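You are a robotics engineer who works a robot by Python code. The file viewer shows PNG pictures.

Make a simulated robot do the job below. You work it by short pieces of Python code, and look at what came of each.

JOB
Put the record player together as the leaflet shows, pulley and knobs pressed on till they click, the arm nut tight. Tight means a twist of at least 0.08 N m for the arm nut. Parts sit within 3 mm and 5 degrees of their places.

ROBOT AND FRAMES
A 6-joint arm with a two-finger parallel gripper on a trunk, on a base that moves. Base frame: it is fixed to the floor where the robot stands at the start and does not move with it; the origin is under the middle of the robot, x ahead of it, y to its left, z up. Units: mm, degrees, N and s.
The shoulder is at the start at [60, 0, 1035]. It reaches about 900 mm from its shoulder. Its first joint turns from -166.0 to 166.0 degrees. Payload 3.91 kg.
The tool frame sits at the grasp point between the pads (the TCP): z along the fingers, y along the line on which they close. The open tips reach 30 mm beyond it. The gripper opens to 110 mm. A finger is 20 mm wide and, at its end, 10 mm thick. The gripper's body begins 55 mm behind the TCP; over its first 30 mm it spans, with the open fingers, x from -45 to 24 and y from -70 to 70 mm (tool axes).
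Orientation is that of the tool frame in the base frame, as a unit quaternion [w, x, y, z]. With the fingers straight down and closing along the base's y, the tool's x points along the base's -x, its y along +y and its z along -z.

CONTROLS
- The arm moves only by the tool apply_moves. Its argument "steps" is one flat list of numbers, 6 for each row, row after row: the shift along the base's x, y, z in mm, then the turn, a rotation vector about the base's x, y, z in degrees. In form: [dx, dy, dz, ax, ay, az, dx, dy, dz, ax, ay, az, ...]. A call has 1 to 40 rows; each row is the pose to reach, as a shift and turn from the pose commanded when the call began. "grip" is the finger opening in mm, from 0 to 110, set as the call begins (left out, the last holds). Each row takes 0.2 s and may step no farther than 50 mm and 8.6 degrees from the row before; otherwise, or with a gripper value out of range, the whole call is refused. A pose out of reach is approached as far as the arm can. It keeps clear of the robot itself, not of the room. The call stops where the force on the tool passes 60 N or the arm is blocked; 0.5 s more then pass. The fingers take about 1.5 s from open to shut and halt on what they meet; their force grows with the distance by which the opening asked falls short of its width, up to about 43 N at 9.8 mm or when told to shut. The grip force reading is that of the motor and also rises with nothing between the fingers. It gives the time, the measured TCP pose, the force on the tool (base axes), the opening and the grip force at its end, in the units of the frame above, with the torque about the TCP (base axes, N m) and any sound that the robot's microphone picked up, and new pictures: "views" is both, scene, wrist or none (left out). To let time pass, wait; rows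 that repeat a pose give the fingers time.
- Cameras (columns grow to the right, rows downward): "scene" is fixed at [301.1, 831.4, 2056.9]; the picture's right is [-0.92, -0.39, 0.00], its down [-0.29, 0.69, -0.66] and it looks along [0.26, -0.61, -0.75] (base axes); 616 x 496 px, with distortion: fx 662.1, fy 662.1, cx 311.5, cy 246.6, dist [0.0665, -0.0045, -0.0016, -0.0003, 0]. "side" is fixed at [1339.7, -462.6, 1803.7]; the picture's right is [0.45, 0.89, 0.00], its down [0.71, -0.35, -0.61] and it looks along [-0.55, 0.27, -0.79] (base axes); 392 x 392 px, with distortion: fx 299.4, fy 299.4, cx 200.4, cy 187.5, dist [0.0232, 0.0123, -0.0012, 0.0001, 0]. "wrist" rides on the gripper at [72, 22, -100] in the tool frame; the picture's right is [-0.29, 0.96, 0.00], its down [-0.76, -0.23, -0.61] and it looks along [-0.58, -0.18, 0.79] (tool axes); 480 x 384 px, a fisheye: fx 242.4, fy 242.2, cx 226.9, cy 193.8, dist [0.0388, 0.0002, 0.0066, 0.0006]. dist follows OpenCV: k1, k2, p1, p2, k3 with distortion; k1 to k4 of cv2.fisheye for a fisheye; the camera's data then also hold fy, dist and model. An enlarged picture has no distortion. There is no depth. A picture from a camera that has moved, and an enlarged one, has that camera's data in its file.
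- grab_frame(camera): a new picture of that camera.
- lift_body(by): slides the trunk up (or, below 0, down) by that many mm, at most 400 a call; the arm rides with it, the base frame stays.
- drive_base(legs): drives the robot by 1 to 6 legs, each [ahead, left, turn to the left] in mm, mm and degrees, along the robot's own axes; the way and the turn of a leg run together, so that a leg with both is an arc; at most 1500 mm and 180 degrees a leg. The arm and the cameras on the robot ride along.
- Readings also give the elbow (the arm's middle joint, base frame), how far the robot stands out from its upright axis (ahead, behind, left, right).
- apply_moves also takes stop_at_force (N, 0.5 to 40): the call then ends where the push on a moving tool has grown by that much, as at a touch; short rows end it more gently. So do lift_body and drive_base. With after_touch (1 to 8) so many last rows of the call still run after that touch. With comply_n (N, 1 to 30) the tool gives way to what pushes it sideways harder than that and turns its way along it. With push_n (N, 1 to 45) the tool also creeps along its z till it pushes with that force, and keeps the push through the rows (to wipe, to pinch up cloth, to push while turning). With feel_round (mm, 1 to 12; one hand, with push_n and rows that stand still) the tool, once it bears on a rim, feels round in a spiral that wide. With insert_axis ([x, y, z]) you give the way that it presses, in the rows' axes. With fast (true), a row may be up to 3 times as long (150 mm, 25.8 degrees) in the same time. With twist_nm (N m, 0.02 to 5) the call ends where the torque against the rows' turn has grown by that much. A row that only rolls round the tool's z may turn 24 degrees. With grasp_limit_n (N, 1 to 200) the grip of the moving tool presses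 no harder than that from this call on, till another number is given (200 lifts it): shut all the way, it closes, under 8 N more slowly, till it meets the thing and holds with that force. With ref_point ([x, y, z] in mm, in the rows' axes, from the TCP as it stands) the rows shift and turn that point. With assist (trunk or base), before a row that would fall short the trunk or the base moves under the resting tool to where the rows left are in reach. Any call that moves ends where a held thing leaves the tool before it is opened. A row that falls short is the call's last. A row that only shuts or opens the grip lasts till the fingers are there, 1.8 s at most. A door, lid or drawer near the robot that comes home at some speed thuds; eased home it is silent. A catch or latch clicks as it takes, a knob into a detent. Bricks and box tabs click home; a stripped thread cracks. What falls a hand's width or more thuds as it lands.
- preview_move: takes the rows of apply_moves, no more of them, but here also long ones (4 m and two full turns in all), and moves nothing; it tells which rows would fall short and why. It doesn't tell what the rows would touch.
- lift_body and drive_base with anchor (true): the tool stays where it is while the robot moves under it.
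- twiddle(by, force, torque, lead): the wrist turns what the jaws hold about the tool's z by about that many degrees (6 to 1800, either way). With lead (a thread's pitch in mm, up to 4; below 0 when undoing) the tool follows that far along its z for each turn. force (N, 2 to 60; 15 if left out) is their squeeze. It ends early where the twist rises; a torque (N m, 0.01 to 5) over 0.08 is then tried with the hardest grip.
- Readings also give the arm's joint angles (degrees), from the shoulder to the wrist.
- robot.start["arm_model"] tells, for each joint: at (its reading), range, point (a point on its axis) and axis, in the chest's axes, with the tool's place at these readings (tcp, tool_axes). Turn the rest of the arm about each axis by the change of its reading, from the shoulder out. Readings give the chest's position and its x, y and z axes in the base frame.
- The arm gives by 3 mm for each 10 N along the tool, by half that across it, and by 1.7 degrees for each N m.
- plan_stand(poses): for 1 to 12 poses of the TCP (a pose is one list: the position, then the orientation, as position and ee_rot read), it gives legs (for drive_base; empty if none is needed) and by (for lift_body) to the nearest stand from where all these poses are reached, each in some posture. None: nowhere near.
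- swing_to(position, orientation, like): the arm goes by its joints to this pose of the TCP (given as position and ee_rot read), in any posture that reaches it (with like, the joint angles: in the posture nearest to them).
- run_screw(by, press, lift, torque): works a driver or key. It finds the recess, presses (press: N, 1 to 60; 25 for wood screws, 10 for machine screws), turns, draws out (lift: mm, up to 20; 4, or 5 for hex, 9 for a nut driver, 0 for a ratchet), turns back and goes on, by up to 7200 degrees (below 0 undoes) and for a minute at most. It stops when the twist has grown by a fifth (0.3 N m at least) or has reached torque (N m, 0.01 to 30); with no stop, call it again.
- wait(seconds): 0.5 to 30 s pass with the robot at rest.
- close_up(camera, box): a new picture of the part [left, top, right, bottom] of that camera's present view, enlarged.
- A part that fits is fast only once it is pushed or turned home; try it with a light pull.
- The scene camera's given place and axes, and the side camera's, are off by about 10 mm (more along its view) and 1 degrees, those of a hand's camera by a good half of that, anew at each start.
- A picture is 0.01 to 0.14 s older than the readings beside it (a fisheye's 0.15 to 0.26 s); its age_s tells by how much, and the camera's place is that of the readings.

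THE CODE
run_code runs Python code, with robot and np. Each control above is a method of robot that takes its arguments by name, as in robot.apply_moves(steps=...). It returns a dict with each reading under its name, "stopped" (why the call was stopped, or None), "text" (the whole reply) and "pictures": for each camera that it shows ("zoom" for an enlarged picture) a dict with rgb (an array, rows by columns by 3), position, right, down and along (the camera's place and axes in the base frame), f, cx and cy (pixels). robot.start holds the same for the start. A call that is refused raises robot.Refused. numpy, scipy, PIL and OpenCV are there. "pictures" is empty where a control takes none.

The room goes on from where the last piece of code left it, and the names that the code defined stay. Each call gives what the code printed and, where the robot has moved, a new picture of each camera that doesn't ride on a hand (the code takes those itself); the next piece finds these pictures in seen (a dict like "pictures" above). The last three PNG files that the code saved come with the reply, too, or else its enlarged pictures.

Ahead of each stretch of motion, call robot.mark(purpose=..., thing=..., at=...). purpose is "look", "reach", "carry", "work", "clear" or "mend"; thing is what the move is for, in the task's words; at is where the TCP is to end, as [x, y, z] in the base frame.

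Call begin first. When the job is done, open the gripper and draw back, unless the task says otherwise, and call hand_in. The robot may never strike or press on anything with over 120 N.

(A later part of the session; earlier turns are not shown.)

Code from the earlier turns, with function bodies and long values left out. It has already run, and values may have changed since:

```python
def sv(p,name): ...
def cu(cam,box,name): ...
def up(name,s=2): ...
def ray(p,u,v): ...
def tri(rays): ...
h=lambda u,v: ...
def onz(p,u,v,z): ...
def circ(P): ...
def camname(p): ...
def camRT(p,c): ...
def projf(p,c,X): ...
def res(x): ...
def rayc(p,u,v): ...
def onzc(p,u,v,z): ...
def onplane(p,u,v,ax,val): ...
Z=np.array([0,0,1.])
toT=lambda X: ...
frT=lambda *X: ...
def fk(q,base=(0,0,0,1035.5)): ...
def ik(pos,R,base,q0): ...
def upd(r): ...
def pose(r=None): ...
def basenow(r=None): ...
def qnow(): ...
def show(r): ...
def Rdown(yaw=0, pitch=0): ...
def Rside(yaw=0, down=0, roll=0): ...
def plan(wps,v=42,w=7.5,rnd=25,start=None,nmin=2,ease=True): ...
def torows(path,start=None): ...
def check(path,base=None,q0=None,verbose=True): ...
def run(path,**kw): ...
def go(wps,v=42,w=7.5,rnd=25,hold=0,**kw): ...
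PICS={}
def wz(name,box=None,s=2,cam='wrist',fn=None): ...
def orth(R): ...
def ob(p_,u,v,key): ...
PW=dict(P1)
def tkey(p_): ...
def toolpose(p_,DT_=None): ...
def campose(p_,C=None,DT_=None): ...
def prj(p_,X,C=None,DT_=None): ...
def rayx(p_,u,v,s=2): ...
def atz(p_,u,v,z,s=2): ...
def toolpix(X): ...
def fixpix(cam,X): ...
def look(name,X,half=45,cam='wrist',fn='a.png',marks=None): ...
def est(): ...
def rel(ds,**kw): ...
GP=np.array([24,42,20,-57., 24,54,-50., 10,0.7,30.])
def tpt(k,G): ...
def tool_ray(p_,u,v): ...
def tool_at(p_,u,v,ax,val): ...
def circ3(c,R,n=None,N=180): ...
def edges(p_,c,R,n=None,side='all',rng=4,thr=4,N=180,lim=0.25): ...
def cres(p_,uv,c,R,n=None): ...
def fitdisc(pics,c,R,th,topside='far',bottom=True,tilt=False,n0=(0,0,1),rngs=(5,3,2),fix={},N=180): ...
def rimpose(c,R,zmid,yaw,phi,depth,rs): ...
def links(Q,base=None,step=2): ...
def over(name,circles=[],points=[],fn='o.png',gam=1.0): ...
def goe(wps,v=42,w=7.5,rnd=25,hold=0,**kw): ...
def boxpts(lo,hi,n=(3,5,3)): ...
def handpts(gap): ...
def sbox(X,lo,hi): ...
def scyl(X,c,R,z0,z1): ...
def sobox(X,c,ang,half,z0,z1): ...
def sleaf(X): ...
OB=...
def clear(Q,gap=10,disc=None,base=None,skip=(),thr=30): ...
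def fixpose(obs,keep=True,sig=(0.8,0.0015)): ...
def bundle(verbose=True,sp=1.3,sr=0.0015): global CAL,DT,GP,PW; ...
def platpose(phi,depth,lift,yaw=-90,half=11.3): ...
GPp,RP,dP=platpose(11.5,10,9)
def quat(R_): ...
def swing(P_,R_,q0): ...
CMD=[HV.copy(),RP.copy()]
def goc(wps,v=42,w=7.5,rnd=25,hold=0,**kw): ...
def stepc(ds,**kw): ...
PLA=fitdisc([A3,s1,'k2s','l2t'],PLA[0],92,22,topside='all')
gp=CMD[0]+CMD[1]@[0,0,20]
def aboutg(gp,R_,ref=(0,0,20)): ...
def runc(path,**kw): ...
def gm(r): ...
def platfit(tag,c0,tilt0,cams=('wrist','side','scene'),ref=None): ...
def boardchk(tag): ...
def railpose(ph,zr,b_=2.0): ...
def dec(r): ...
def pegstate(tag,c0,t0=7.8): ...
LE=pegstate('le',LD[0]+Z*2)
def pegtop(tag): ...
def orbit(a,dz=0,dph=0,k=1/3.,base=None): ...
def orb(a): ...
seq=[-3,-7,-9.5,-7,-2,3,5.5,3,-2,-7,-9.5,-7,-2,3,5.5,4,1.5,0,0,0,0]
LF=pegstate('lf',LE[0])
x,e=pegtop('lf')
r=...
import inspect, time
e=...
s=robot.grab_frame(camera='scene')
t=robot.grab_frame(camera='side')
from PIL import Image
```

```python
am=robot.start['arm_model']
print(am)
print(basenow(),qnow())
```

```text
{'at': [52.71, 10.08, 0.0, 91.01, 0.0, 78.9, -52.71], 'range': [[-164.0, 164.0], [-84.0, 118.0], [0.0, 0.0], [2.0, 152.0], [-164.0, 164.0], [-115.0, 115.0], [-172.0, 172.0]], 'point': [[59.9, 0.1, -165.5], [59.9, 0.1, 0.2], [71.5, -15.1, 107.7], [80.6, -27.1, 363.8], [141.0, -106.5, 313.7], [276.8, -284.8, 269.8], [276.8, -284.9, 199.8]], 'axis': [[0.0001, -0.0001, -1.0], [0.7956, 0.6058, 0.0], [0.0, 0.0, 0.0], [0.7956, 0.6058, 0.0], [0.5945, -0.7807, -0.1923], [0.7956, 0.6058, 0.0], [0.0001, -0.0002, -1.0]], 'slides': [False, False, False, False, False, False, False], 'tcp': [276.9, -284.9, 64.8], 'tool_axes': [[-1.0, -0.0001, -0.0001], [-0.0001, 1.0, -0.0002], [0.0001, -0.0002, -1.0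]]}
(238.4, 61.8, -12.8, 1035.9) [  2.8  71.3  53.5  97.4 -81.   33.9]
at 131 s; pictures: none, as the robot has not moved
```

```python
def bT(u,v,z=1035.5,h=-12.8):
    b=frT(u,v,0);return (b[0],b[1],h,z)
def allik(P_,R_,base):
    sols=[]
    for q4 in (-130,-60,0,60,130):
        for q5 in (-70,70):
            for q6 in (-120,0,120):
                d=P_[:2]-np.array(base[:2]);q1=-(np.degrees(np.arctan2(d[1],d[0]))-base[2])
                q,e=ik(P_,R_,base,np.array([np.clip(q1,-150,150),50,70,q4,q5,q6],float))
                if e<0.5 and not any(np.abs(q-s).max()<2 for s in sols): sols.append(q)
    return [s.round().astype(int).tolist() for s in sols]
def side_pose(c,ahead,z,yaw,down):
    R_=Rside(yaw,down);d=frT(np.cos(np.radians(yaw)),np.sin(np.radians(yaw)),0)
    P_=frT(c[0],c[1],z)-d*ahead;return P_,R_
cands={'nut y90':(frT(805,-392,841),Rdown(90,0)),'prop y90':(frT(868,-377,841),Rdown(90,0)),'prop y-90':(frT(868,-377,841),Rdown(-90,0)),
 'pinch':side_pose((874.5,-272),108,852,-90,5.6),'entry':(frT(874,-150,850),Rside(-90,11.5)),
 'place-60':side_pose((659.5,100),108,879,-60,0),'place-30':side_pose((659.5,100),108,879,-30,0),'place0':side_pose((659.5,100),108,879,0,0),
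 'mat55':side_pose((670.5,-511.9),102,858,55,6.3),'mat25':side_pose((670.5,-511.9),102,858,25,6.3),
 'ada':(frT(948,-481.6,842),Rdown(-20,15))}
for vb in (-120,-200,-280):
    print('vb',vb)
    for k,(P_,R_) in cands.items(): print('  ',k,allik(P_,R_,bT(218,vb)))
```

```text
vb -120
   nut y90 [[27, 63, 55, 0, 62, -117]]
   prop y90 [[23, 71, 37, 0, 71, -113]]
   prop y-90 [[23, 71, 38, 0, 71, 67]]
   pinch [[-16, 86, 39, -77, 99, -143], [-16, 86, 39, 103, -99, 37]]
   entry [[-17, 84, 40, -71, 96, -143], [-17, 84, 40, 109, -96, 37]]
   place-60 [[-66, 76, 64, -62, 112, -125], [-66, 76, 64, 118, -112, 55]]
   place-30 [[-74, 66, 96, -77, 94, -107], [-74, 66, 96, 103, -94, 73]]
   place0 [[-73, 67, 124, -107, 93, -79], [-73, 67, 124, 73, -93, 101]]
   mat55 []
   mat25 [[77, 75, 66, -104, -93, 128], [77, 75, 66, 76, 93, -52]]
   ada []
vb -200
   nut y90 [[19, 58, 64, 0, 57, -110]]
   prop y90 [[16, 66, 48, 0, 66, -107]]
   prop y-90 [[16, 66, 48, 0, 66, 73]]
   pinch [[-22, 91, 28, -74, 106, -148], [-22, 91, 28, 106, -106, 32]]
   entry [[-23, 89, 29, -69, 104, -147], [-23, 89, 29, 111, -104, 33]]
   place-60 []
   place-30 [[-77, 70, 81, -76, 98, -118], [-77, 70, 81, 104, -98, 62]]
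   place0 [[-78, 65, 111, -103, 89, -93], [-78, 65, 111, 77, -89, 87]]
   mat55 [[68, 83, 46, -117, -112, 135], [68, 83, 46, 63, 112, -45]]
   mat25 [[75, 69, 84, -102, -89, 117], [75, 69, 84, 78, 89, -63]]
   ada [[23, 79, 23, 1, 63, -3]]
vb -280
   nut y90 [[11, 56, 70, 0, 54, -102]]
   prop y90 [[9, 63, 54, 0, 63, -99]]
   prop y-90 [[9, 63, 54, 0, 63, 81]]
   pinch [[-29, 101, 5, -75, 115, -159], [-29, 101, 5, 104, -115, 21]]
   entry [[-30, 100, 4, -70, 114, -158], [-30, 100, 4, 110, -114, 21]]
   place-60 []
   place-30 [[-79, 77, 62, -76, 102, -130], [-79, 77, 62, 104, -102, 50]]
   place0 [[-80, 66, 97, -100, 87, -106], [-80, 66, 97, 80, -87, 74]]
   mat55 [[65, 75, 67, -119, -103, 123], [65, 74, 67, 61, 103, -57]]
   mat25 [[72, 66, 99, -99, -86, 105], [72, 66, 99, 81, 86, -75]]
   ada [[16, 72, 36, -1, 57, 4]]
at 131 s; pictures: none, as the robot has not moved
```

```python
b0=basenow();q0=qnow()
for dv in np.linspace(0,-302,5):
    bb=bT(218.9,111.7+dv);clear([q0],gap=42,base=bb,thr=45)
bb=bT(217,-190)
Pn=frT(812,-402,925);Rn=Rdown(-90,0)
q1,e=ik(Pn,Rn,bb,np.array([19,58,64,0,57,70.]));print(q1,e)
Q=np.array([q0+(q1-q0)*t for t in np.linspace(0,1,21)])
clear(Q,gap=42,base=bb,thr=60);links(Q,bb,3)
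```

```text
clearances {}
clearances {('fing', 'platter'): (39.6, 0)}
clearances {('rail', 'platter'): (32.5, 0), ('body', 'platter'): (37.3, 0), ('fing', 'platter'): (39.6, 0)}
clearances {('rail', 'platter'): (32.5, 0), ('body', 'platter'): (37.3, 0), ('fing', 'platter'): (40.5, 0)}
clearances {('rail', 'platter'): (32.5, 0), ('body', 'platter'): (37.3, 0)}
[21.09 52.99 58.08  0.01 68.93 68.44] 1.995005500480861e-13
clearances {('rail', 'platter'): (32.5, 0), ('body', 'platter'): (37.3, 0), ('fing', 'platter'): (29.4, 17), ('fing', 'matstand'): (50.6, 0), ('wrist', 'platter'): (55.0, 0)}
[  3.  71.  54.  97. -81.  34.] tcp [ 870. -426.  925.] wrist [ 870. -224.  964.] elbow [ 612. -210. 1181.] cam [ 942. -332.  966.]
[  6.  69.  54.  83. -59.  39.] tcp [ 951. -436.  950.] wrist [ 868. -253.  990.] elbow [ 603. -225. 1197.] cam [ 975. -324. 1000.]
[  8.  66.  55.  68. -36.  44.] tcp [1010. -417.  969.] wrist [ 863. -281. 1015.] elbow [ 593. -239. 1212.] cam [ 990. -306. 1024.]
[ 11.  63.  56.  54. -14.  49.] tcp [1033. -384.  970.] wrist [ 856. -308. 1040.] elbow [ 582. -252. 1227.] cam [ 984. -289. 1034.]
[14. 60. 56. 39.  9. 55.] tcp [1017. -358.  952.] wrist [ 847. -335. 1065.] elbow [ 569. -265. 1242.] cam [ 960. -281. 1033.]
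[17. 58. 57. 24. 31. 60.] tcp [ 962. -354.  928.] wrist [ 836. -361. 1090.] elbow [ 555. -275. 1256.] cam [ 921. -288. 1026.]
[19. 55. 58. 10. 54. 65.] tcp [ 878. -376.  917.] wrist [ 822. -386. 1114.] elbow [ 541. -285. 1270.] cam [ 871. -309. 1022.]
[21. 53. 58.  0. 69. 68.] tcp [ 812. -402.  925.] wrist [ 812. -402. 1130.] elbow [ 530. -291. 1279.] cam [ 834. -330. 1025.]
at 131 s; pictures: none, as the robot has not moved
```

```python
N0=frT(805,-392,820.6)
look('o1s',N0,25,cam='scene',fn='a.png');look('o1t',N0,18,cam='side',fn='b.png')
o=fitdisc(['o1s','o1t'],N0,12,13,topside='far',bottom=True,rngs=(3,2,1.5),N=90)
over('o1s',[(o[0],o[1],Z),(o[0]-Z*o[2],o[1],Z)],fn='a.png');over('o1t',[(o[0],o[1],Z),(o[0]-Z*o[2],o[1],Z)],fn='b.png')
NUT=o
look('o1p',PLA[0],40,cam='side',fn='c.png')
o=fitdisc(['o1p'],PLA[0],91.85,22,topside='all',bottom=True,rngs=(5,3,2),fix={2:.01,3:.05,4:.05},N=360)
print(toT(PLA[0]))
```

```text
disc c [ 804.74 -392.35  819.36] R 12.32 th 11.85 n [-0.0, -0.0, 1.0] npts [20, 11, 10, 27] med 0.08
disc c [ 874.6  -271.82  843.74] R 91.87 th 21.76 n [0.0, 0.0, 1.0] npts [360, 132] med 0.06
[ 874.06 -272.79  843.74]
at 131 s; pictures: a.png, b.png, c.png
```

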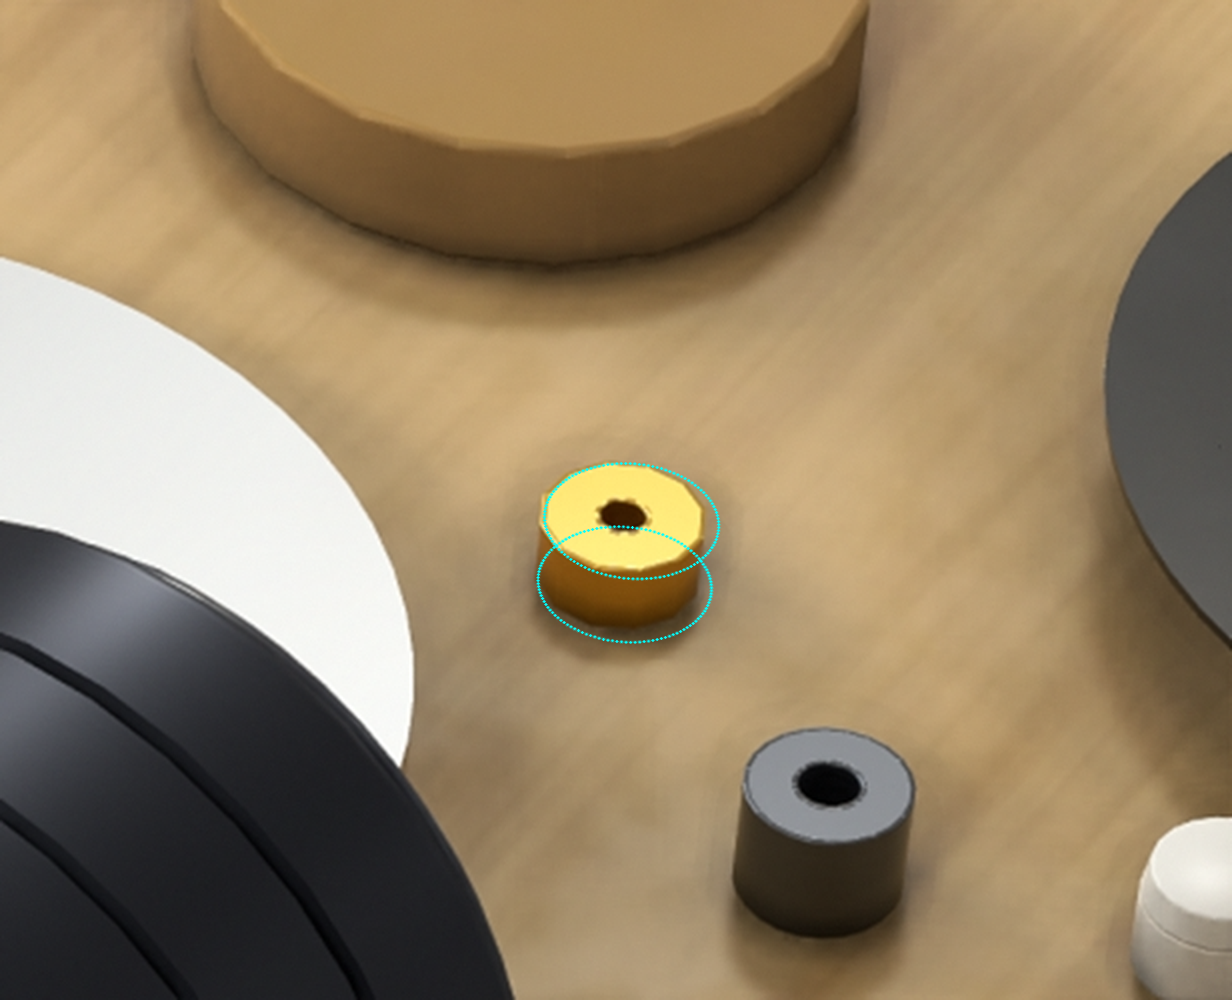

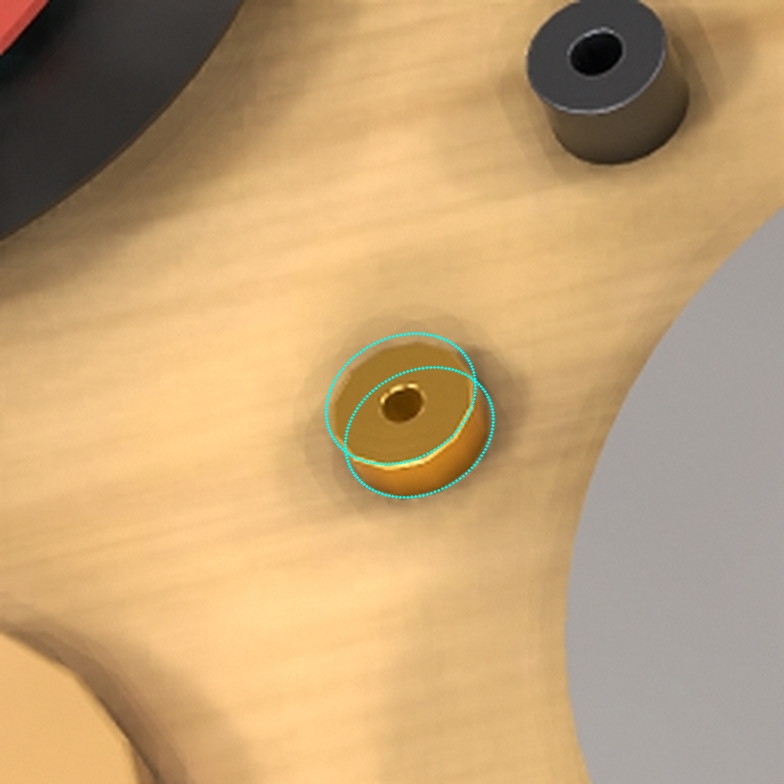

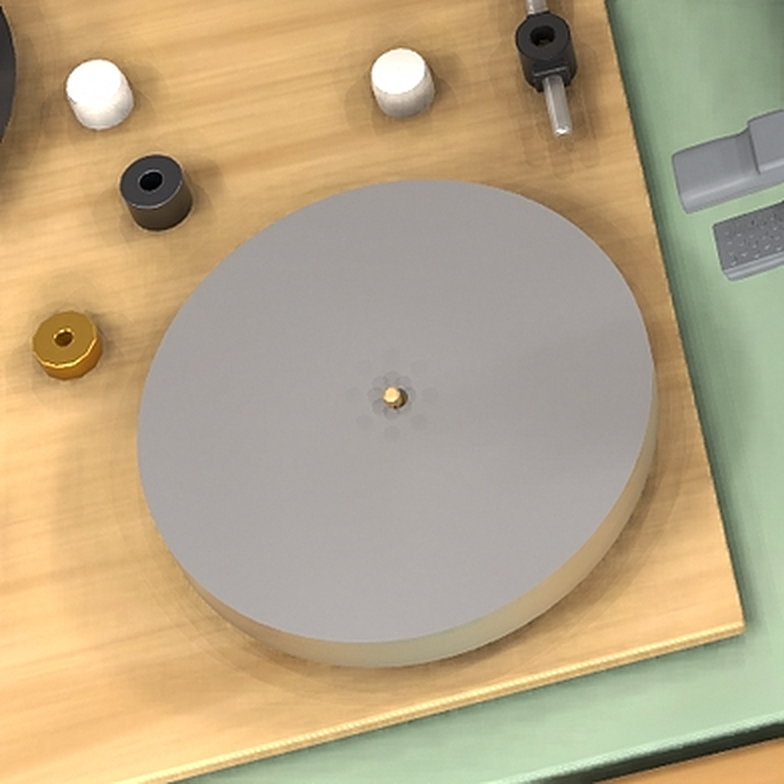

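```python
X=tri([rayx(PICS['o1s'],622,516),rayx(PICS['o1t'],402,404)]);print(X)
X=X[0] if isinstance(X,tuple) else X
PW['nut2']=np.array(X);print(toT(PW['nut2']))
PLA=o
Pn=frT(806,-399,918)
robot.mark(purpose='mend',thing='arm nut, as a prop under the far rim of the jamming platter',at=[float(a) for a in frT(805,-398,840)])
r=upd(robot.drive_base(legs=[[0,-302,0]]));show(r);print(toT(np.r_[basenow()[:2],0]),basenow())
if r['stopped'] is None:
    r=swing(Pn,Rdown(-90,0),[21,53,58,0,69,68])
    CMD[0],CMD[1]=Pn,Rdown(-90,0)
    time.sleep(.7)
    wz('o2f',fn='a.png')
    look('o2',PW['nut2']+Z*20,80,fn='b.png',marks=['nut2'])
```

```text
(array([ 703.85, -555.14,  819.65]), [np.float64(0.0005184767761927495), np.float64(0.0005184767761731534)])
[ 806.13 -392.09  819.65]
t 133.5 stop None | T [ 872.66 -426.95  921.7 ] zT [ 0.   -0.98 -0.2 ] F [-0.03 -0.31 -1.1 ] M [-0.02  0.02  0.  ] gap 41.8 gf 0.1 q [2.9, 71.3, 0.0, 53.5, 97.5, -80.9, 33.9]
[ 217.72 -193.48    0.  ] (171.4, -235.5, -12.6, 1034.8)
t 137.4 stop None | T [ 804.08 -398.84  918.  ] zT [ 0.  0. -1.] F [1.1  0.14 0.  ] M [0.01 0.02 0.01] gap 41.8 gf 0.0 q [21.1, 52.0, 0.0, 60.9, 0.1, 67.0, 68.7]
  pred o2 nut2 [486. 490.]
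at 137 s; pictures: scene, side, a.png, b.png
```

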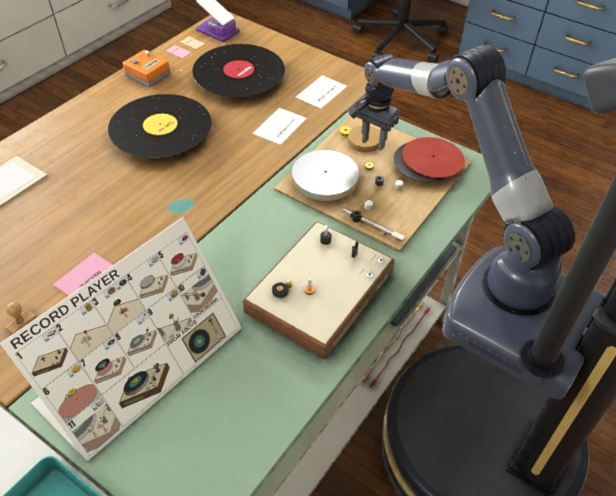

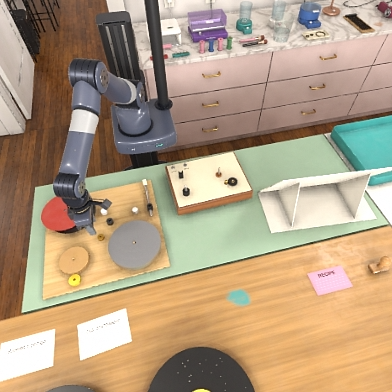

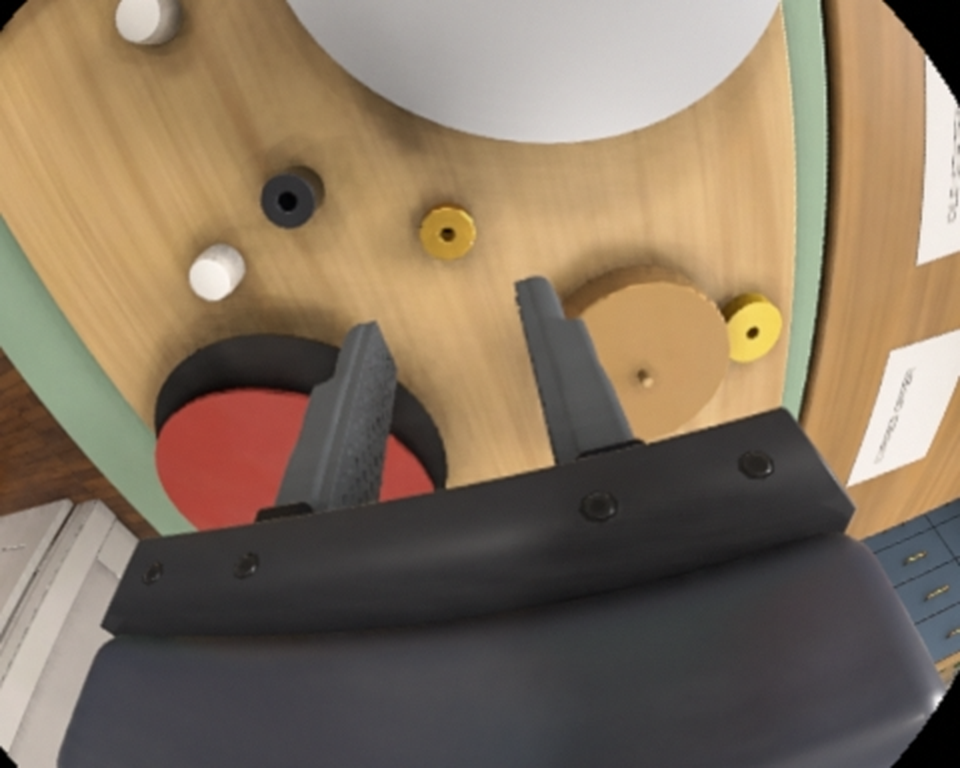

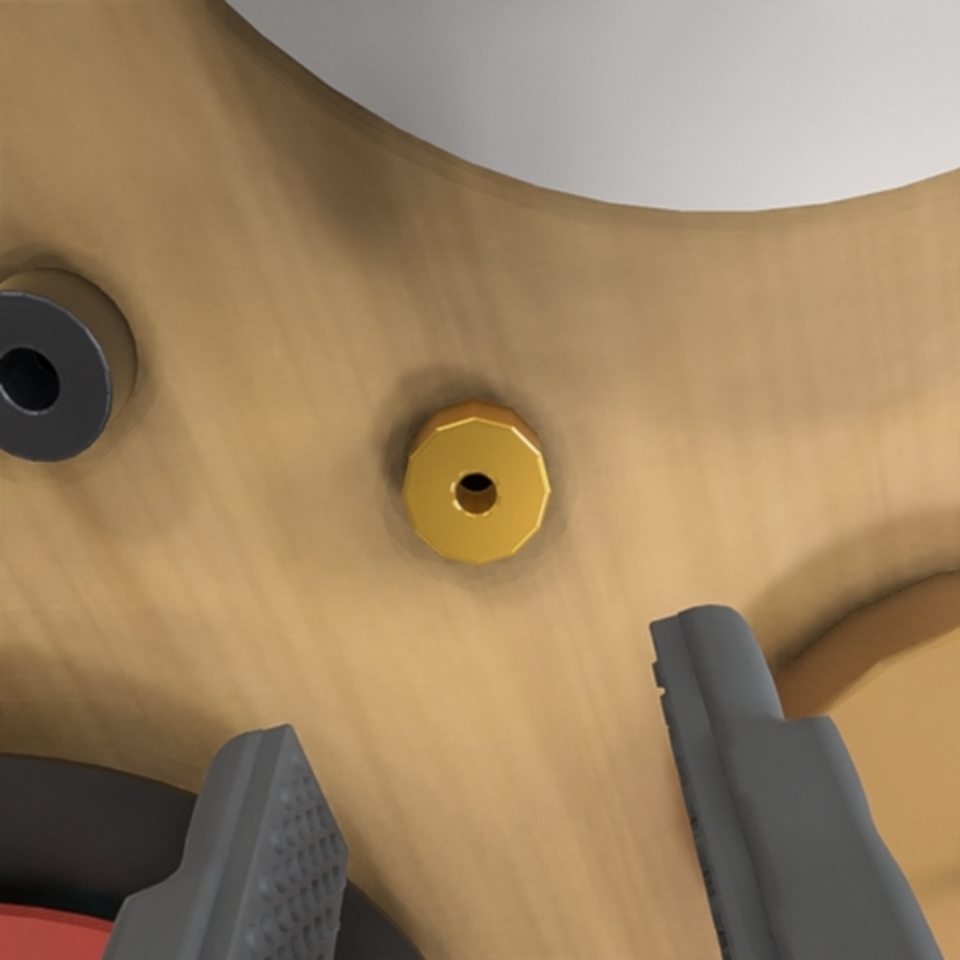

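```python
r=goc([(frT(806.1,-397.8,870),Rdown(-90,0)),(frT(806.1,-397.8,841.8),Rdown(-90,0))],v=30,grip=34)
r=stepc([(0,0,0)],grip=0,grasp_limit_n=12)
time.sleep(.7)
look('o3',PW['nut2'],70,fn='a.png',marks=['nut2'])
look('o3t',PW['nut2'],20,cam='side',fn='b.png',marks=['nut2'])
```

```text
t 138.8 stop None | T [ 804.96 -397.73  842.2 ] zT [ 0.  0. -1.] F [-0.14  0.17 -0.1 ] M [-0.    0.01 -0.02] gap 33.8 gf 0.1 q [20.9, 58.8, 0.0, 62.8, 0.0, 58.4, 68.8]
    ["joints allow a turn about the tool's z of: [100.0, -240.0]"]
   cmd [ 806.1 -397.8  841.8] read-cmd [-1.14  0.07  0.4 ]
t 140.2 stop None | T [ 805.34 -398.06  842.4 ] zT [-0. -0. -1.] F [0.99 0.63 1.5 ] M [ 0.   -0.06  0.01] gap 22.4 gf 11.3 q [20.9, 58.9, 0.0, 62.6, 0.0, 58.7, 68.9]
    ['mean force: [0.37, -0.09, 0.47]', "joints allow a turn about the tool's z of: [100.0, -240.0]"]
   cmd [ 806.1 -397.8  841.8] read-cmd [-0.76 -0.26  0.6 ]
  pred o3 nut2 [487. 510.]
  pred o3t nut2 [400. 403.]
at 140 s; pictures: scene, side, a.png, b.png
```

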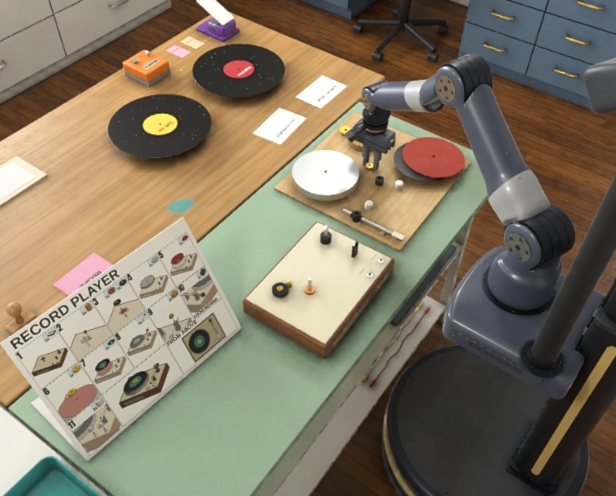

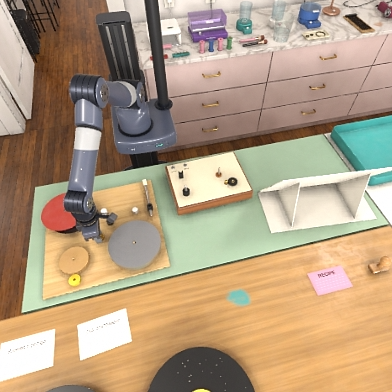

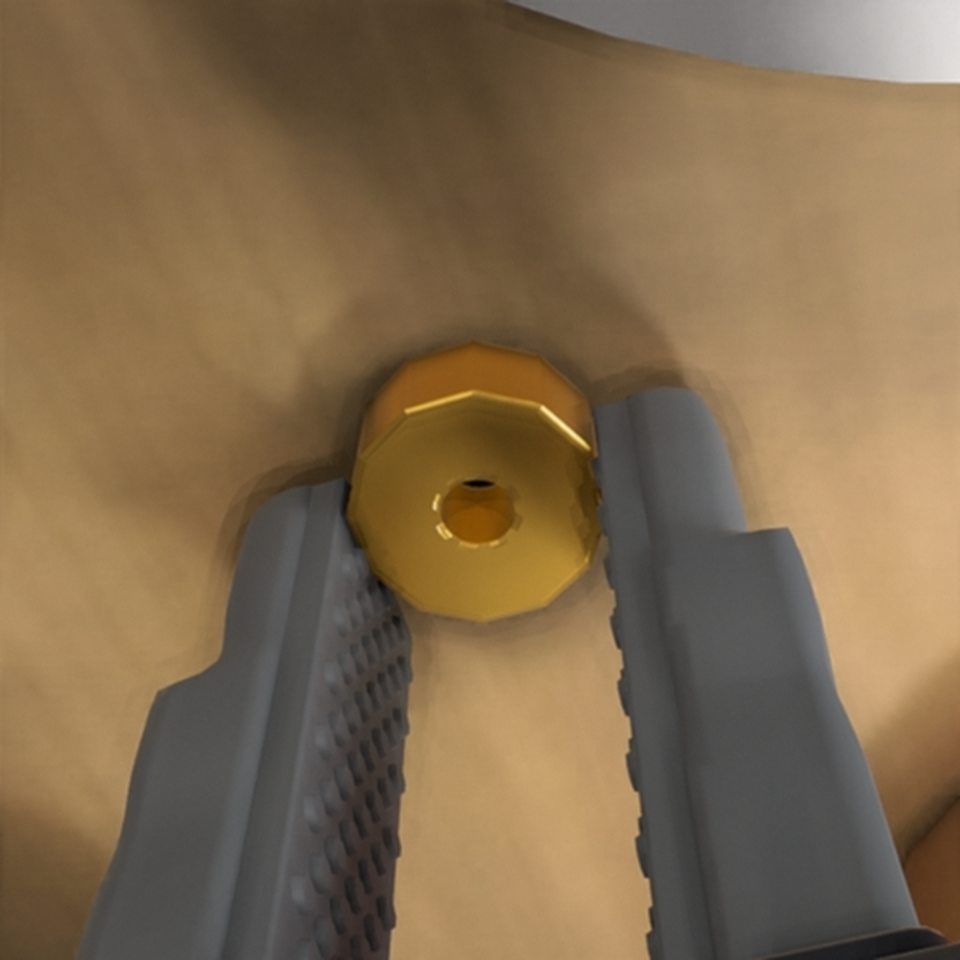

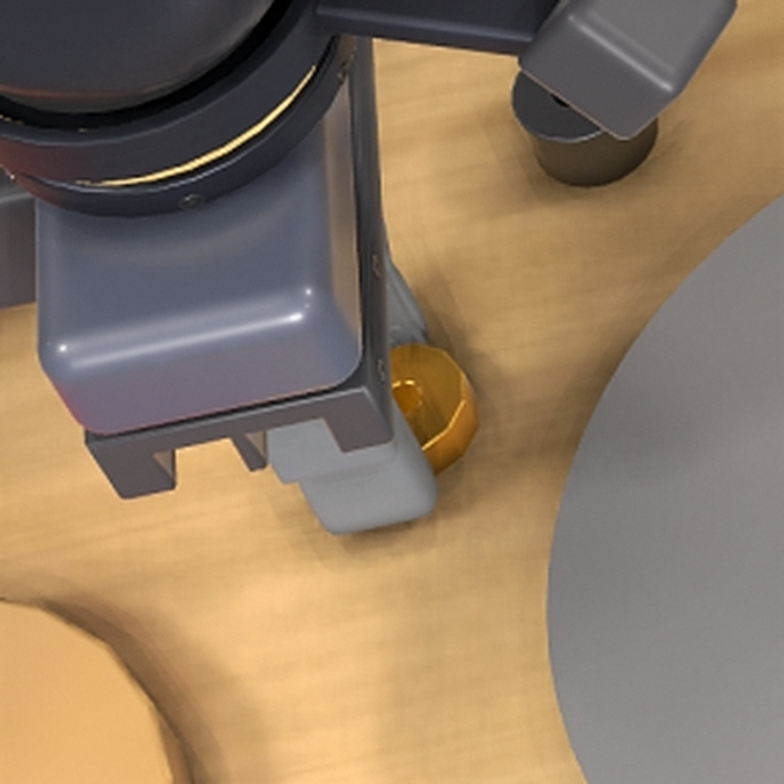

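```python
print(tool_at(PICS['o3'],478,513,2,841.8-819.65))
Rn=Rdown(-90,0)
r=goc([(frT(812,-398,847),Rn),(frT(866,-397,847),Rn),(frT(874.6,-393,842.2),Rn),(frT(874.6,-388,842),Rn)],v=22,rnd=8)
r=stepc([(0,4,0),(0,8,0),(0,11,0),(0,13,0)],stop_at_force=4)
time.sleep(.7)
look('o4',frT(874.6,-369.5,819.65),70,fn='a.png')
look('o4t',frT(874.6,-369.5,819.65),20,cam='side',fn='b.png')
```

```text
[ 6.28  0.06 22.15]
t 141.8 stop None | T [ 875.65 -387.71  842.5 ] zT [-0. -0. -1.] F [-0.25 -1.18  0.5 ] M [0.01 0.   0.02] gap 21.7 gf 8.6 q [17.8, 68.3, 0.0, 42.9, 0.0, 69.0, 72.0]
    ["joints allow a turn about the tool's z of: [100.0, -240.0]"]
   cmd [ 874.6 -388.   842. ] read-cmd [1.05 0.29 0.5 ]
t 142.9 stop None | T [ 874.31 -375.    841.7 ] zT [-0. -0. -1.] F [-0.02  1.02  0.8 ] M [0.03 0.03 0.01] gap 21.7 gf 8.0 q [16.7, 67.5, 0.0, 44.6, 0.0, 68.1, 73.1]
    ["joints allow a turn about the tool's z of: [100.0, -240.0]"]
   cmd [ 874.6 -375.   842. ] read-cmd [-0.29 -0.   -0.3 ]
at 143 s; pictures: scene, side, a.png, b.png
```

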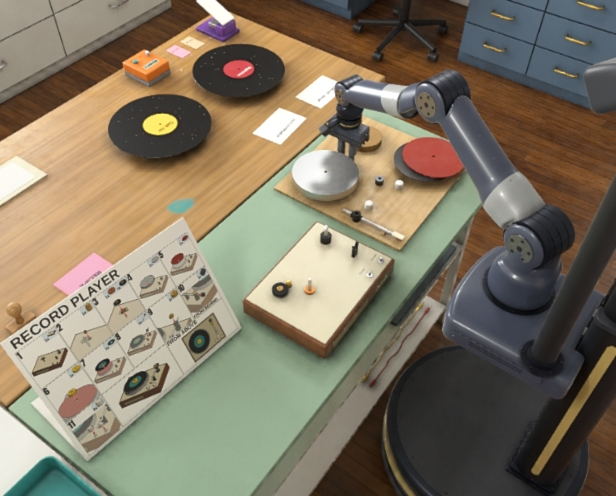

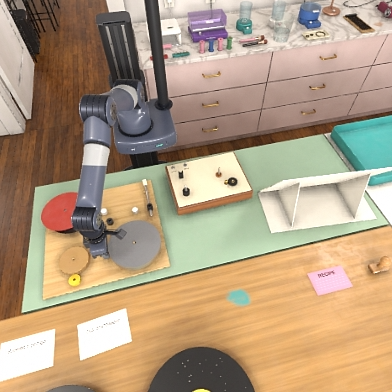

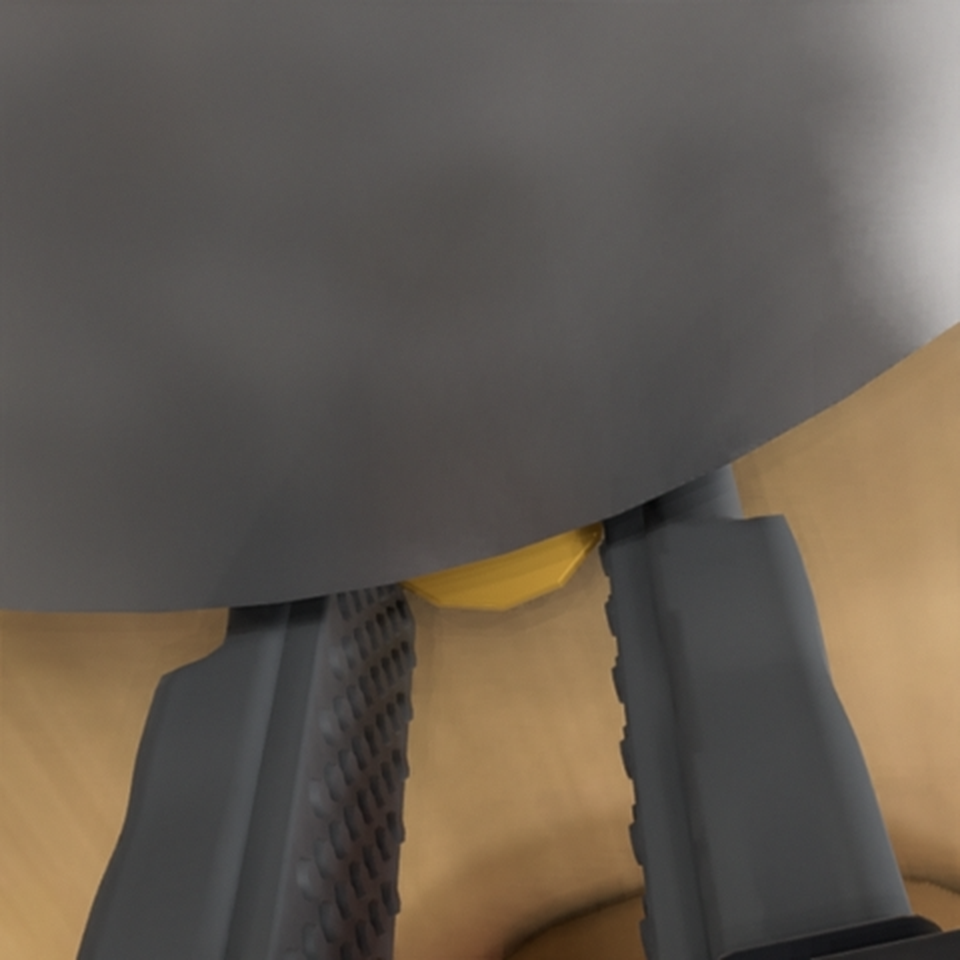

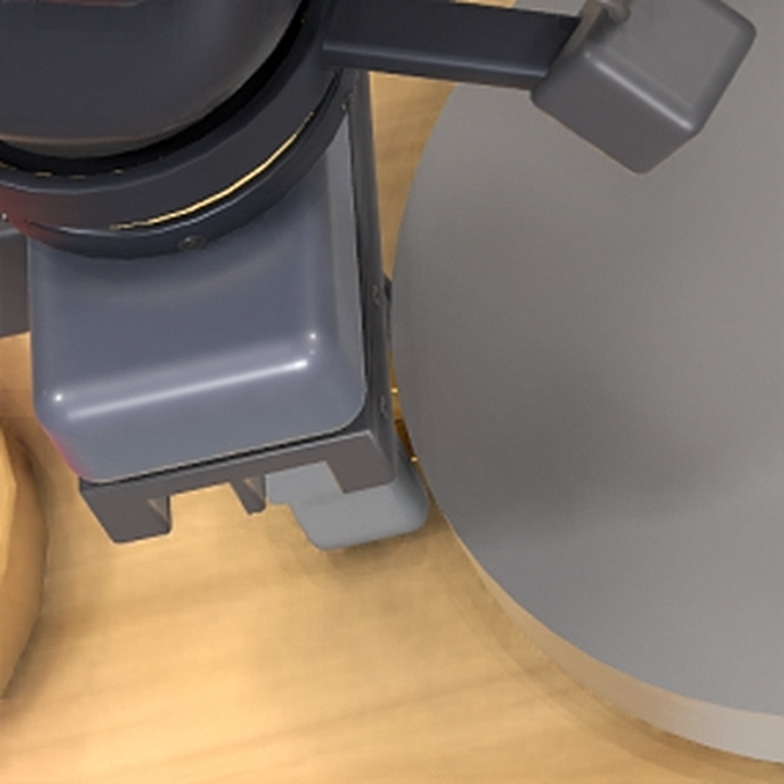

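```python
robot.mark(purpose='clear',thing='arm nut',at=[float(a) for a in frT(874.6,-380,912)])
r=stepc([(0,0,0)],grip=31,grasp_limit_n=200)
r=goc([(frT(874.6,-381,850),Rn),(frT(874.6,-381,880),Rn),(frT(874.6,-378,912),Rn)],v=36,rnd=10,grip=31)
time.sleep(.6)
look('o5t',frT(874.6,-272,830),40,cam='side',fn='b.png')
look('o5',frT(874.6,-369.5,819.65),70,fn='a.png')
o=fitdisc(['o5t'],PLA[0],91.85,22,topside='all',bottom=True,rngs=(5,3,2),fix={2:.01,3:.05,4:.05},N=360);PLA=o
def entry(phi,depth,g,zpad,back=0,up=0):
    d=frT(0,-1,0);R_=Rside(-90,phi)
    C=PLA[0]*[1,1,0]+Z*zpad-d*91.87
    return C+R_[:,1]*g/2-R_[:,2]*(30-depth)-d*back+Z*up,R_
Pe,Re=entry(6.1,12,60.5,820.0);print(toT(Pe))
q0=qnow()
for back,up_ in ((30,50),(30,30),(45,25)):
    Ph,_=entry(6.1,12,60.5,820.0,back,up_)
    q1,e=ik(Ph,Re,basenow(),np.array([-22,91,28,106,-106,32.]));print(back,up_,q1,e)
    Q=np.array([q0+(q1-q0)*t for t in np.linspace(0,1,31)])
    clear(Q,gap=60,thr=40)
links(Q,None,5)
```

```text
t 143.6 stop None | T [ 875.61 -376.76  841.  ] zT [-0. -0. -1.] F [-0.6   0.38 -0.3 ] M [-0.02 -0.02  0.01] gap 30.8 gf 0.0 q [16.7, 67.6, 0.0, 44.4, -0.1, 68.2, 73.1]
    ['mean force: [0.04, -0.01, -0.18]', "joints allow a turn about the tool's z of: [100.0, -240.0]"]
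   cmd [ 874.6 -375.   842. ] read-cmd [ 1.01 -1.76 -1.  ]
t 144.9 stop None | T [ 875.48 -378.94  910.9 ] zT [-0. -0. -1.] F [-0.76  0.65 -0.6 ] M [0.02 0.01 0.01] gap 30.8 gf 0.0 q [16.9, 62.2, 0.0, 42.3, -0.1, 75.7, 72.9]
    ["joints allow a turn about the tool's z of: [100.0, -240.0]"]
   cmd [ 874.6 -378.   912. ] read-cmd [ 0.88 -0.94 -1.1 ]
disc c [ 874.63 -271.82  843.74] R 91.86 th 21.76 n [0.0, 0.0, 1.0] npts [354, 129] med 0.07
[ 874.63 -165.26  851.99]
30 50 [ -24.01   85.58   29.42  106.26 -108.52   28.97] 6.33844161016852e-13
clearances {('fing', 'platter'): (15.5, 3)}
30 30 [ -24.01   88.15   27.6   106.5  -108.31   29.72] 2.686859522967758e-13
clearances {('fing', 'platter'): (8.5, 29), ('rail', 'table'): (32.1, 30), ('fing', 'board'): (32.2, 30), ('body', 'table'): (34.8, 30), ('fing', 'table'): (36.2, 30), ('fore', 'post'): (39.8, 30)}
45 25 [ -25.2    90.27   23.83  106.56 -109.82   28.37] 4.018705506113857e-13
clearances {('fing', 'platter'): (13.6, 3), ('rail', 'table'): (27.1, 30), ('body', 'table'): (29.8, 30), ('fing', 'table'): (31.2, 30), ('fing', 'board'): (34.6, 29), ('fore', 'post'): (39.8, 29), ('fore', 'plinth'): (35.3, 30)}
[17. 62. 42. -0. 76. 73.] tcp [ 875. -379.  913.] wrist [ 875. -379. 1118.] elbow [ 572. -285. 1231.] cam [ 897. -307. 1013.]
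[10. 67. 39. 18. 45. 65.] tcp [1013. -281.  911.] wrist [ 905. -306. 1084.] elbow [ 595. -251. 1205.] cam [ 971. -221. 1012.]
[ 3. 72. 36. 35. 14. 58.] tcp [1102. -211.  949.] wrist [ 923. -229. 1048.] elbow [ 613. -212. 1179.] cam [1022. -150. 1024.]
[ -4.  76.  33.  53. -17.  51.] tcp [1129. -185.  981.] wrist [ 930. -150. 1011.] elbow [ 623. -170. 1151.] cam [1048. -103. 1030.]
[-11.  81.  30.  71. -48.  43.] tcp [1094. -184.  972.] wrist [924. -70. 974.] elbow [ 626. -127. 1122.] cam [1047.  -75. 1013.]
[-18.  86.  27.  89. -79.  36.] tcp [1003. -171.  925.] wrist [905.   9. 937.] elbow [ 621.  -83. 1093.] cam [1013.  -54.  969.]
[ -25.   90.   24.  107. -110.   28.] tcp [ 875. -120.  877.] wrist [875.  84. 899.] elbow [ 608.  -40. 1063.] cam [947. -23. 909.]
[ -25.   90.   24.  107. -110.   28.] tcp [ 875. -120.  877.] wrist [875.  84. 899.] elbow [ 608.  -40. 1063.] cam [947. -23. 909.]
at 145 s; pictures: scene, side, b.png, a.png
```

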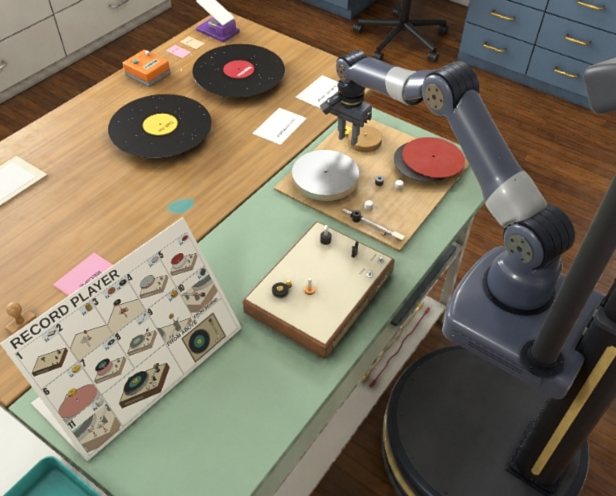

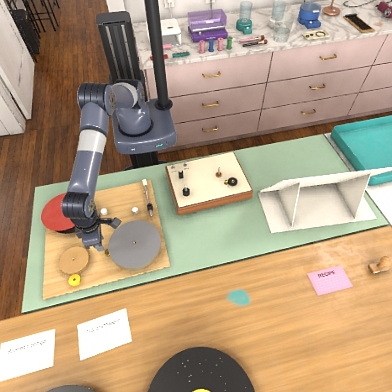

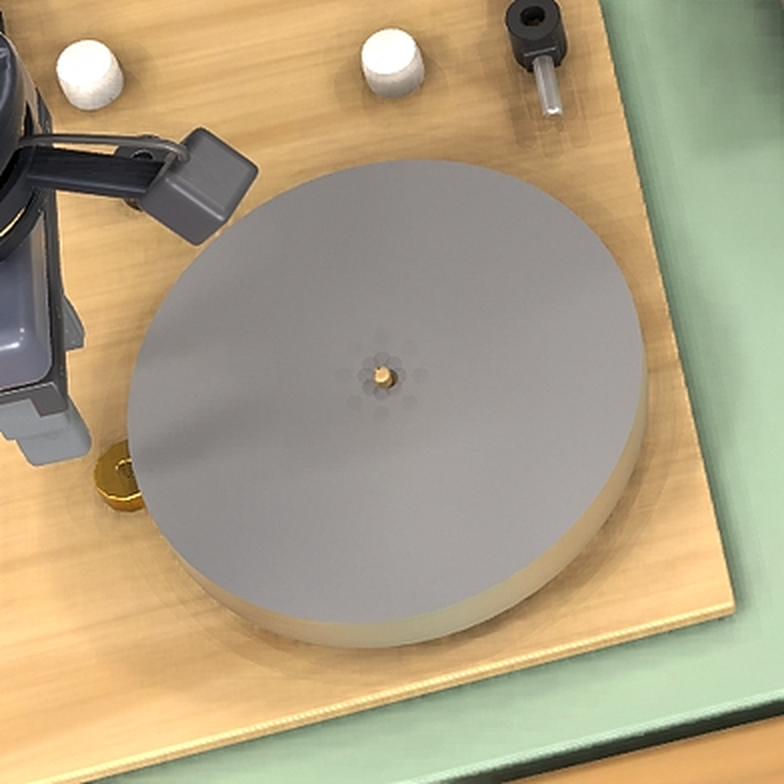

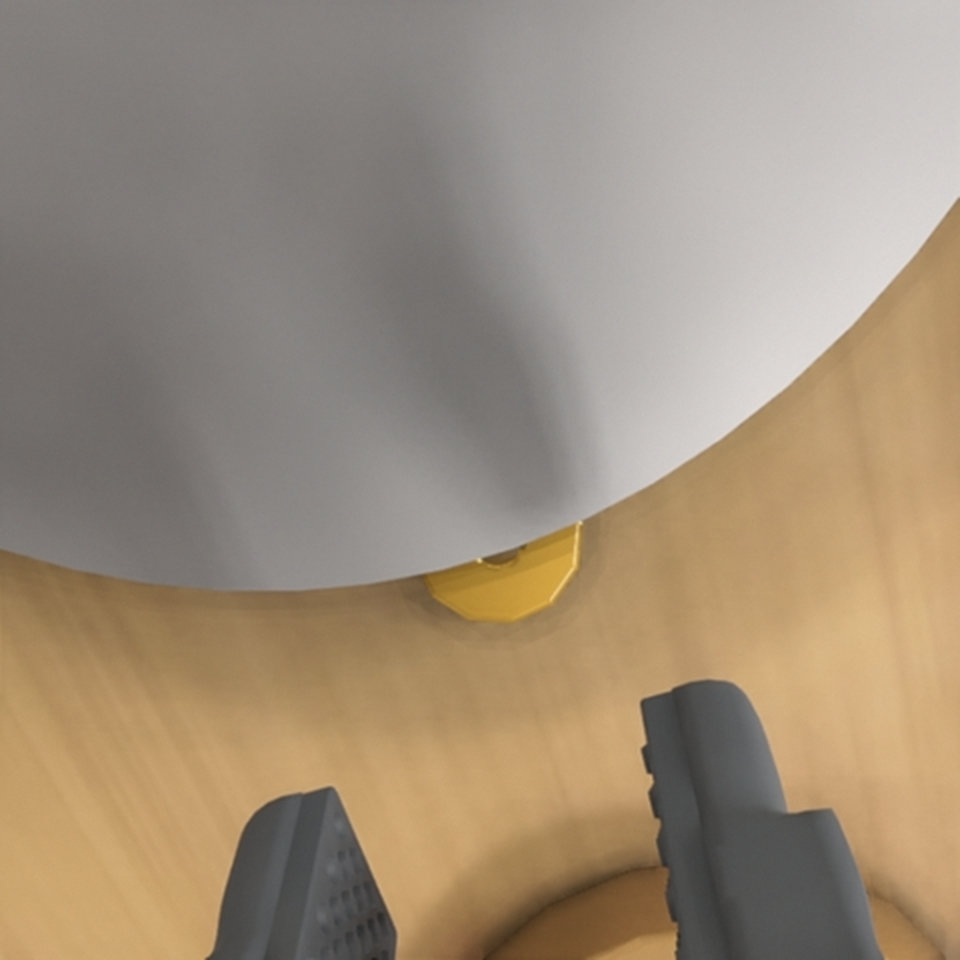

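```python
for uv in ((733,603),(667,300),(601,5),(400,690)): print(toT(atz(PICS['o5t'],*uv,807.5)))
print('nut',toT(atz(PICS['o5t'],128,471,819.65)))
Ph,_=entry(6.1,12,60.5,820.0,32,48)
q0=qnow();q1,e=ik(Ph,Re,basenow(),np.array([-22,91,28,106,-106,32.]))
clear(np.array([q0+(q1-q0)*t for t in np.linspace(0,1,31)]),gap=31,thr=40)
robot.mark(purpose='reach',thing='platter',at=[float(a) for a in Pe])
r=swing(Ph,Re,q1);CMD[0],CMD[1]=Ph,Re
print(toT(Ph))
```

```text
[ 973.04 -166.48  807.5 ]
[ 847.61 -168.49  807.5 ]
[ 707.05 -171.44  807.5 ]
[ 975.98 -284.98  807.5 ]
nut [ 875.39 -369.26  819.65]
clearances {('fing', 'platter'): (20.2, 3)}
t 150.3 stop None | T [ 873.67 -132.24  900.3 ] zT [ 0.   -0.99 -0.1 ] F [-0.44  0.62 -0.6 ] M [-0.02 -0.02 -0.02] gap 30.8 gf 0.0 q [-24.1, 85.7, 0.0, 29.4, 106.2, -108.6, 29.3]
[ 874.63 -133.26  899.99]
at 150 s; pictures: scene, side
```

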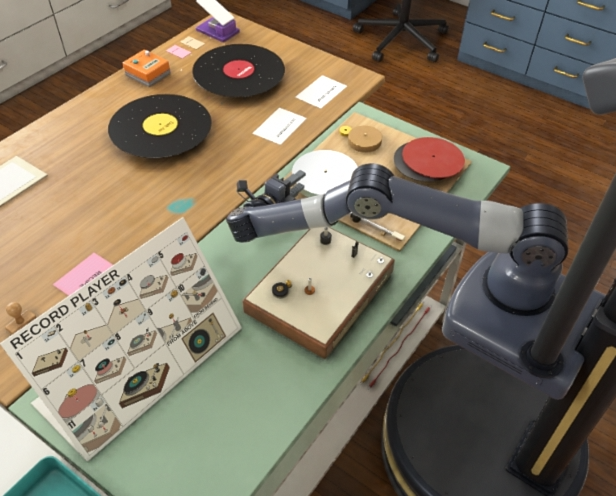

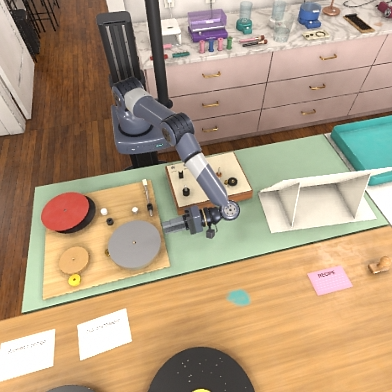

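```python
Pp=Pe-Re[:,2]*19+Z*0.8
path=plan([(Pp+Z*12-Re[:,2]*6,Re),(Pp,Re)],v=14,rnd=6,start=tuple(CMD))
Q,e=check(path);clear(Q,gap=60.5,thr=30)
r=goc([(Pp+Z*12-Re[:,2]*6,Re),(Pp,Re)],v=14,rnd=6,grip=60.5,stop_at_force=6)
time.sleep(.7)
look('o6',frT(874.6,-180,825),60,fn='a.png')
look('o6t',frT(874.6,-170,830),20,cam='side',fn='b.png')
wz('o6f',fn='c.png')
print(GP)
```

```text
rows 5 ik err 0.0 qmin [ -24.   87.   26.  106. -109.   29.] qmax [ -23.   91.   28.  107. -107.   31.] end [ -23.   91.   26.  107. -107.   31.] maxstep 2.0
clearances {('fing', 'platter'): (7.5, 4), ('rail', 'table'): (5.0, 4), ('body', 'table'): (7.6, 4), ('fing', 'table'): (8.8, 4), ('fing', 'board'): (3.6, 4), ('wrist', 'table'): (21.6, 4), ('fore', 'table'): (23.6, 4), ('fore', 'plinth'): (19.8, 4), ('fore', 'post'): (19.0, 4)}
t 152.6 stop None | T [ 873.26 -146.77  855.2 ] zT [-0.   -0.99 -0.1 ] F [ 0.9  -0.83 -0.2 ] M [ 0.03  0.02 -0.01] gap 61.0 gf 0.1 q [-23.0, 90.4, 0.0, 27.6, 106.7, -106.9, 31.7]
    ["joints allow a turn about the tool's z of: [140.0, -200.0]"]
   cmd [ 874.63 -146.37  854.81] read-cmd [-1.37 -0.4   0.39]
[ 23.34  45.86  25.12 -64.12  22.59  55.04 -55.37   9.61   0.87  29.44]
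at 153 s; pictures: scene, side, a.png, b.png, c.png
```

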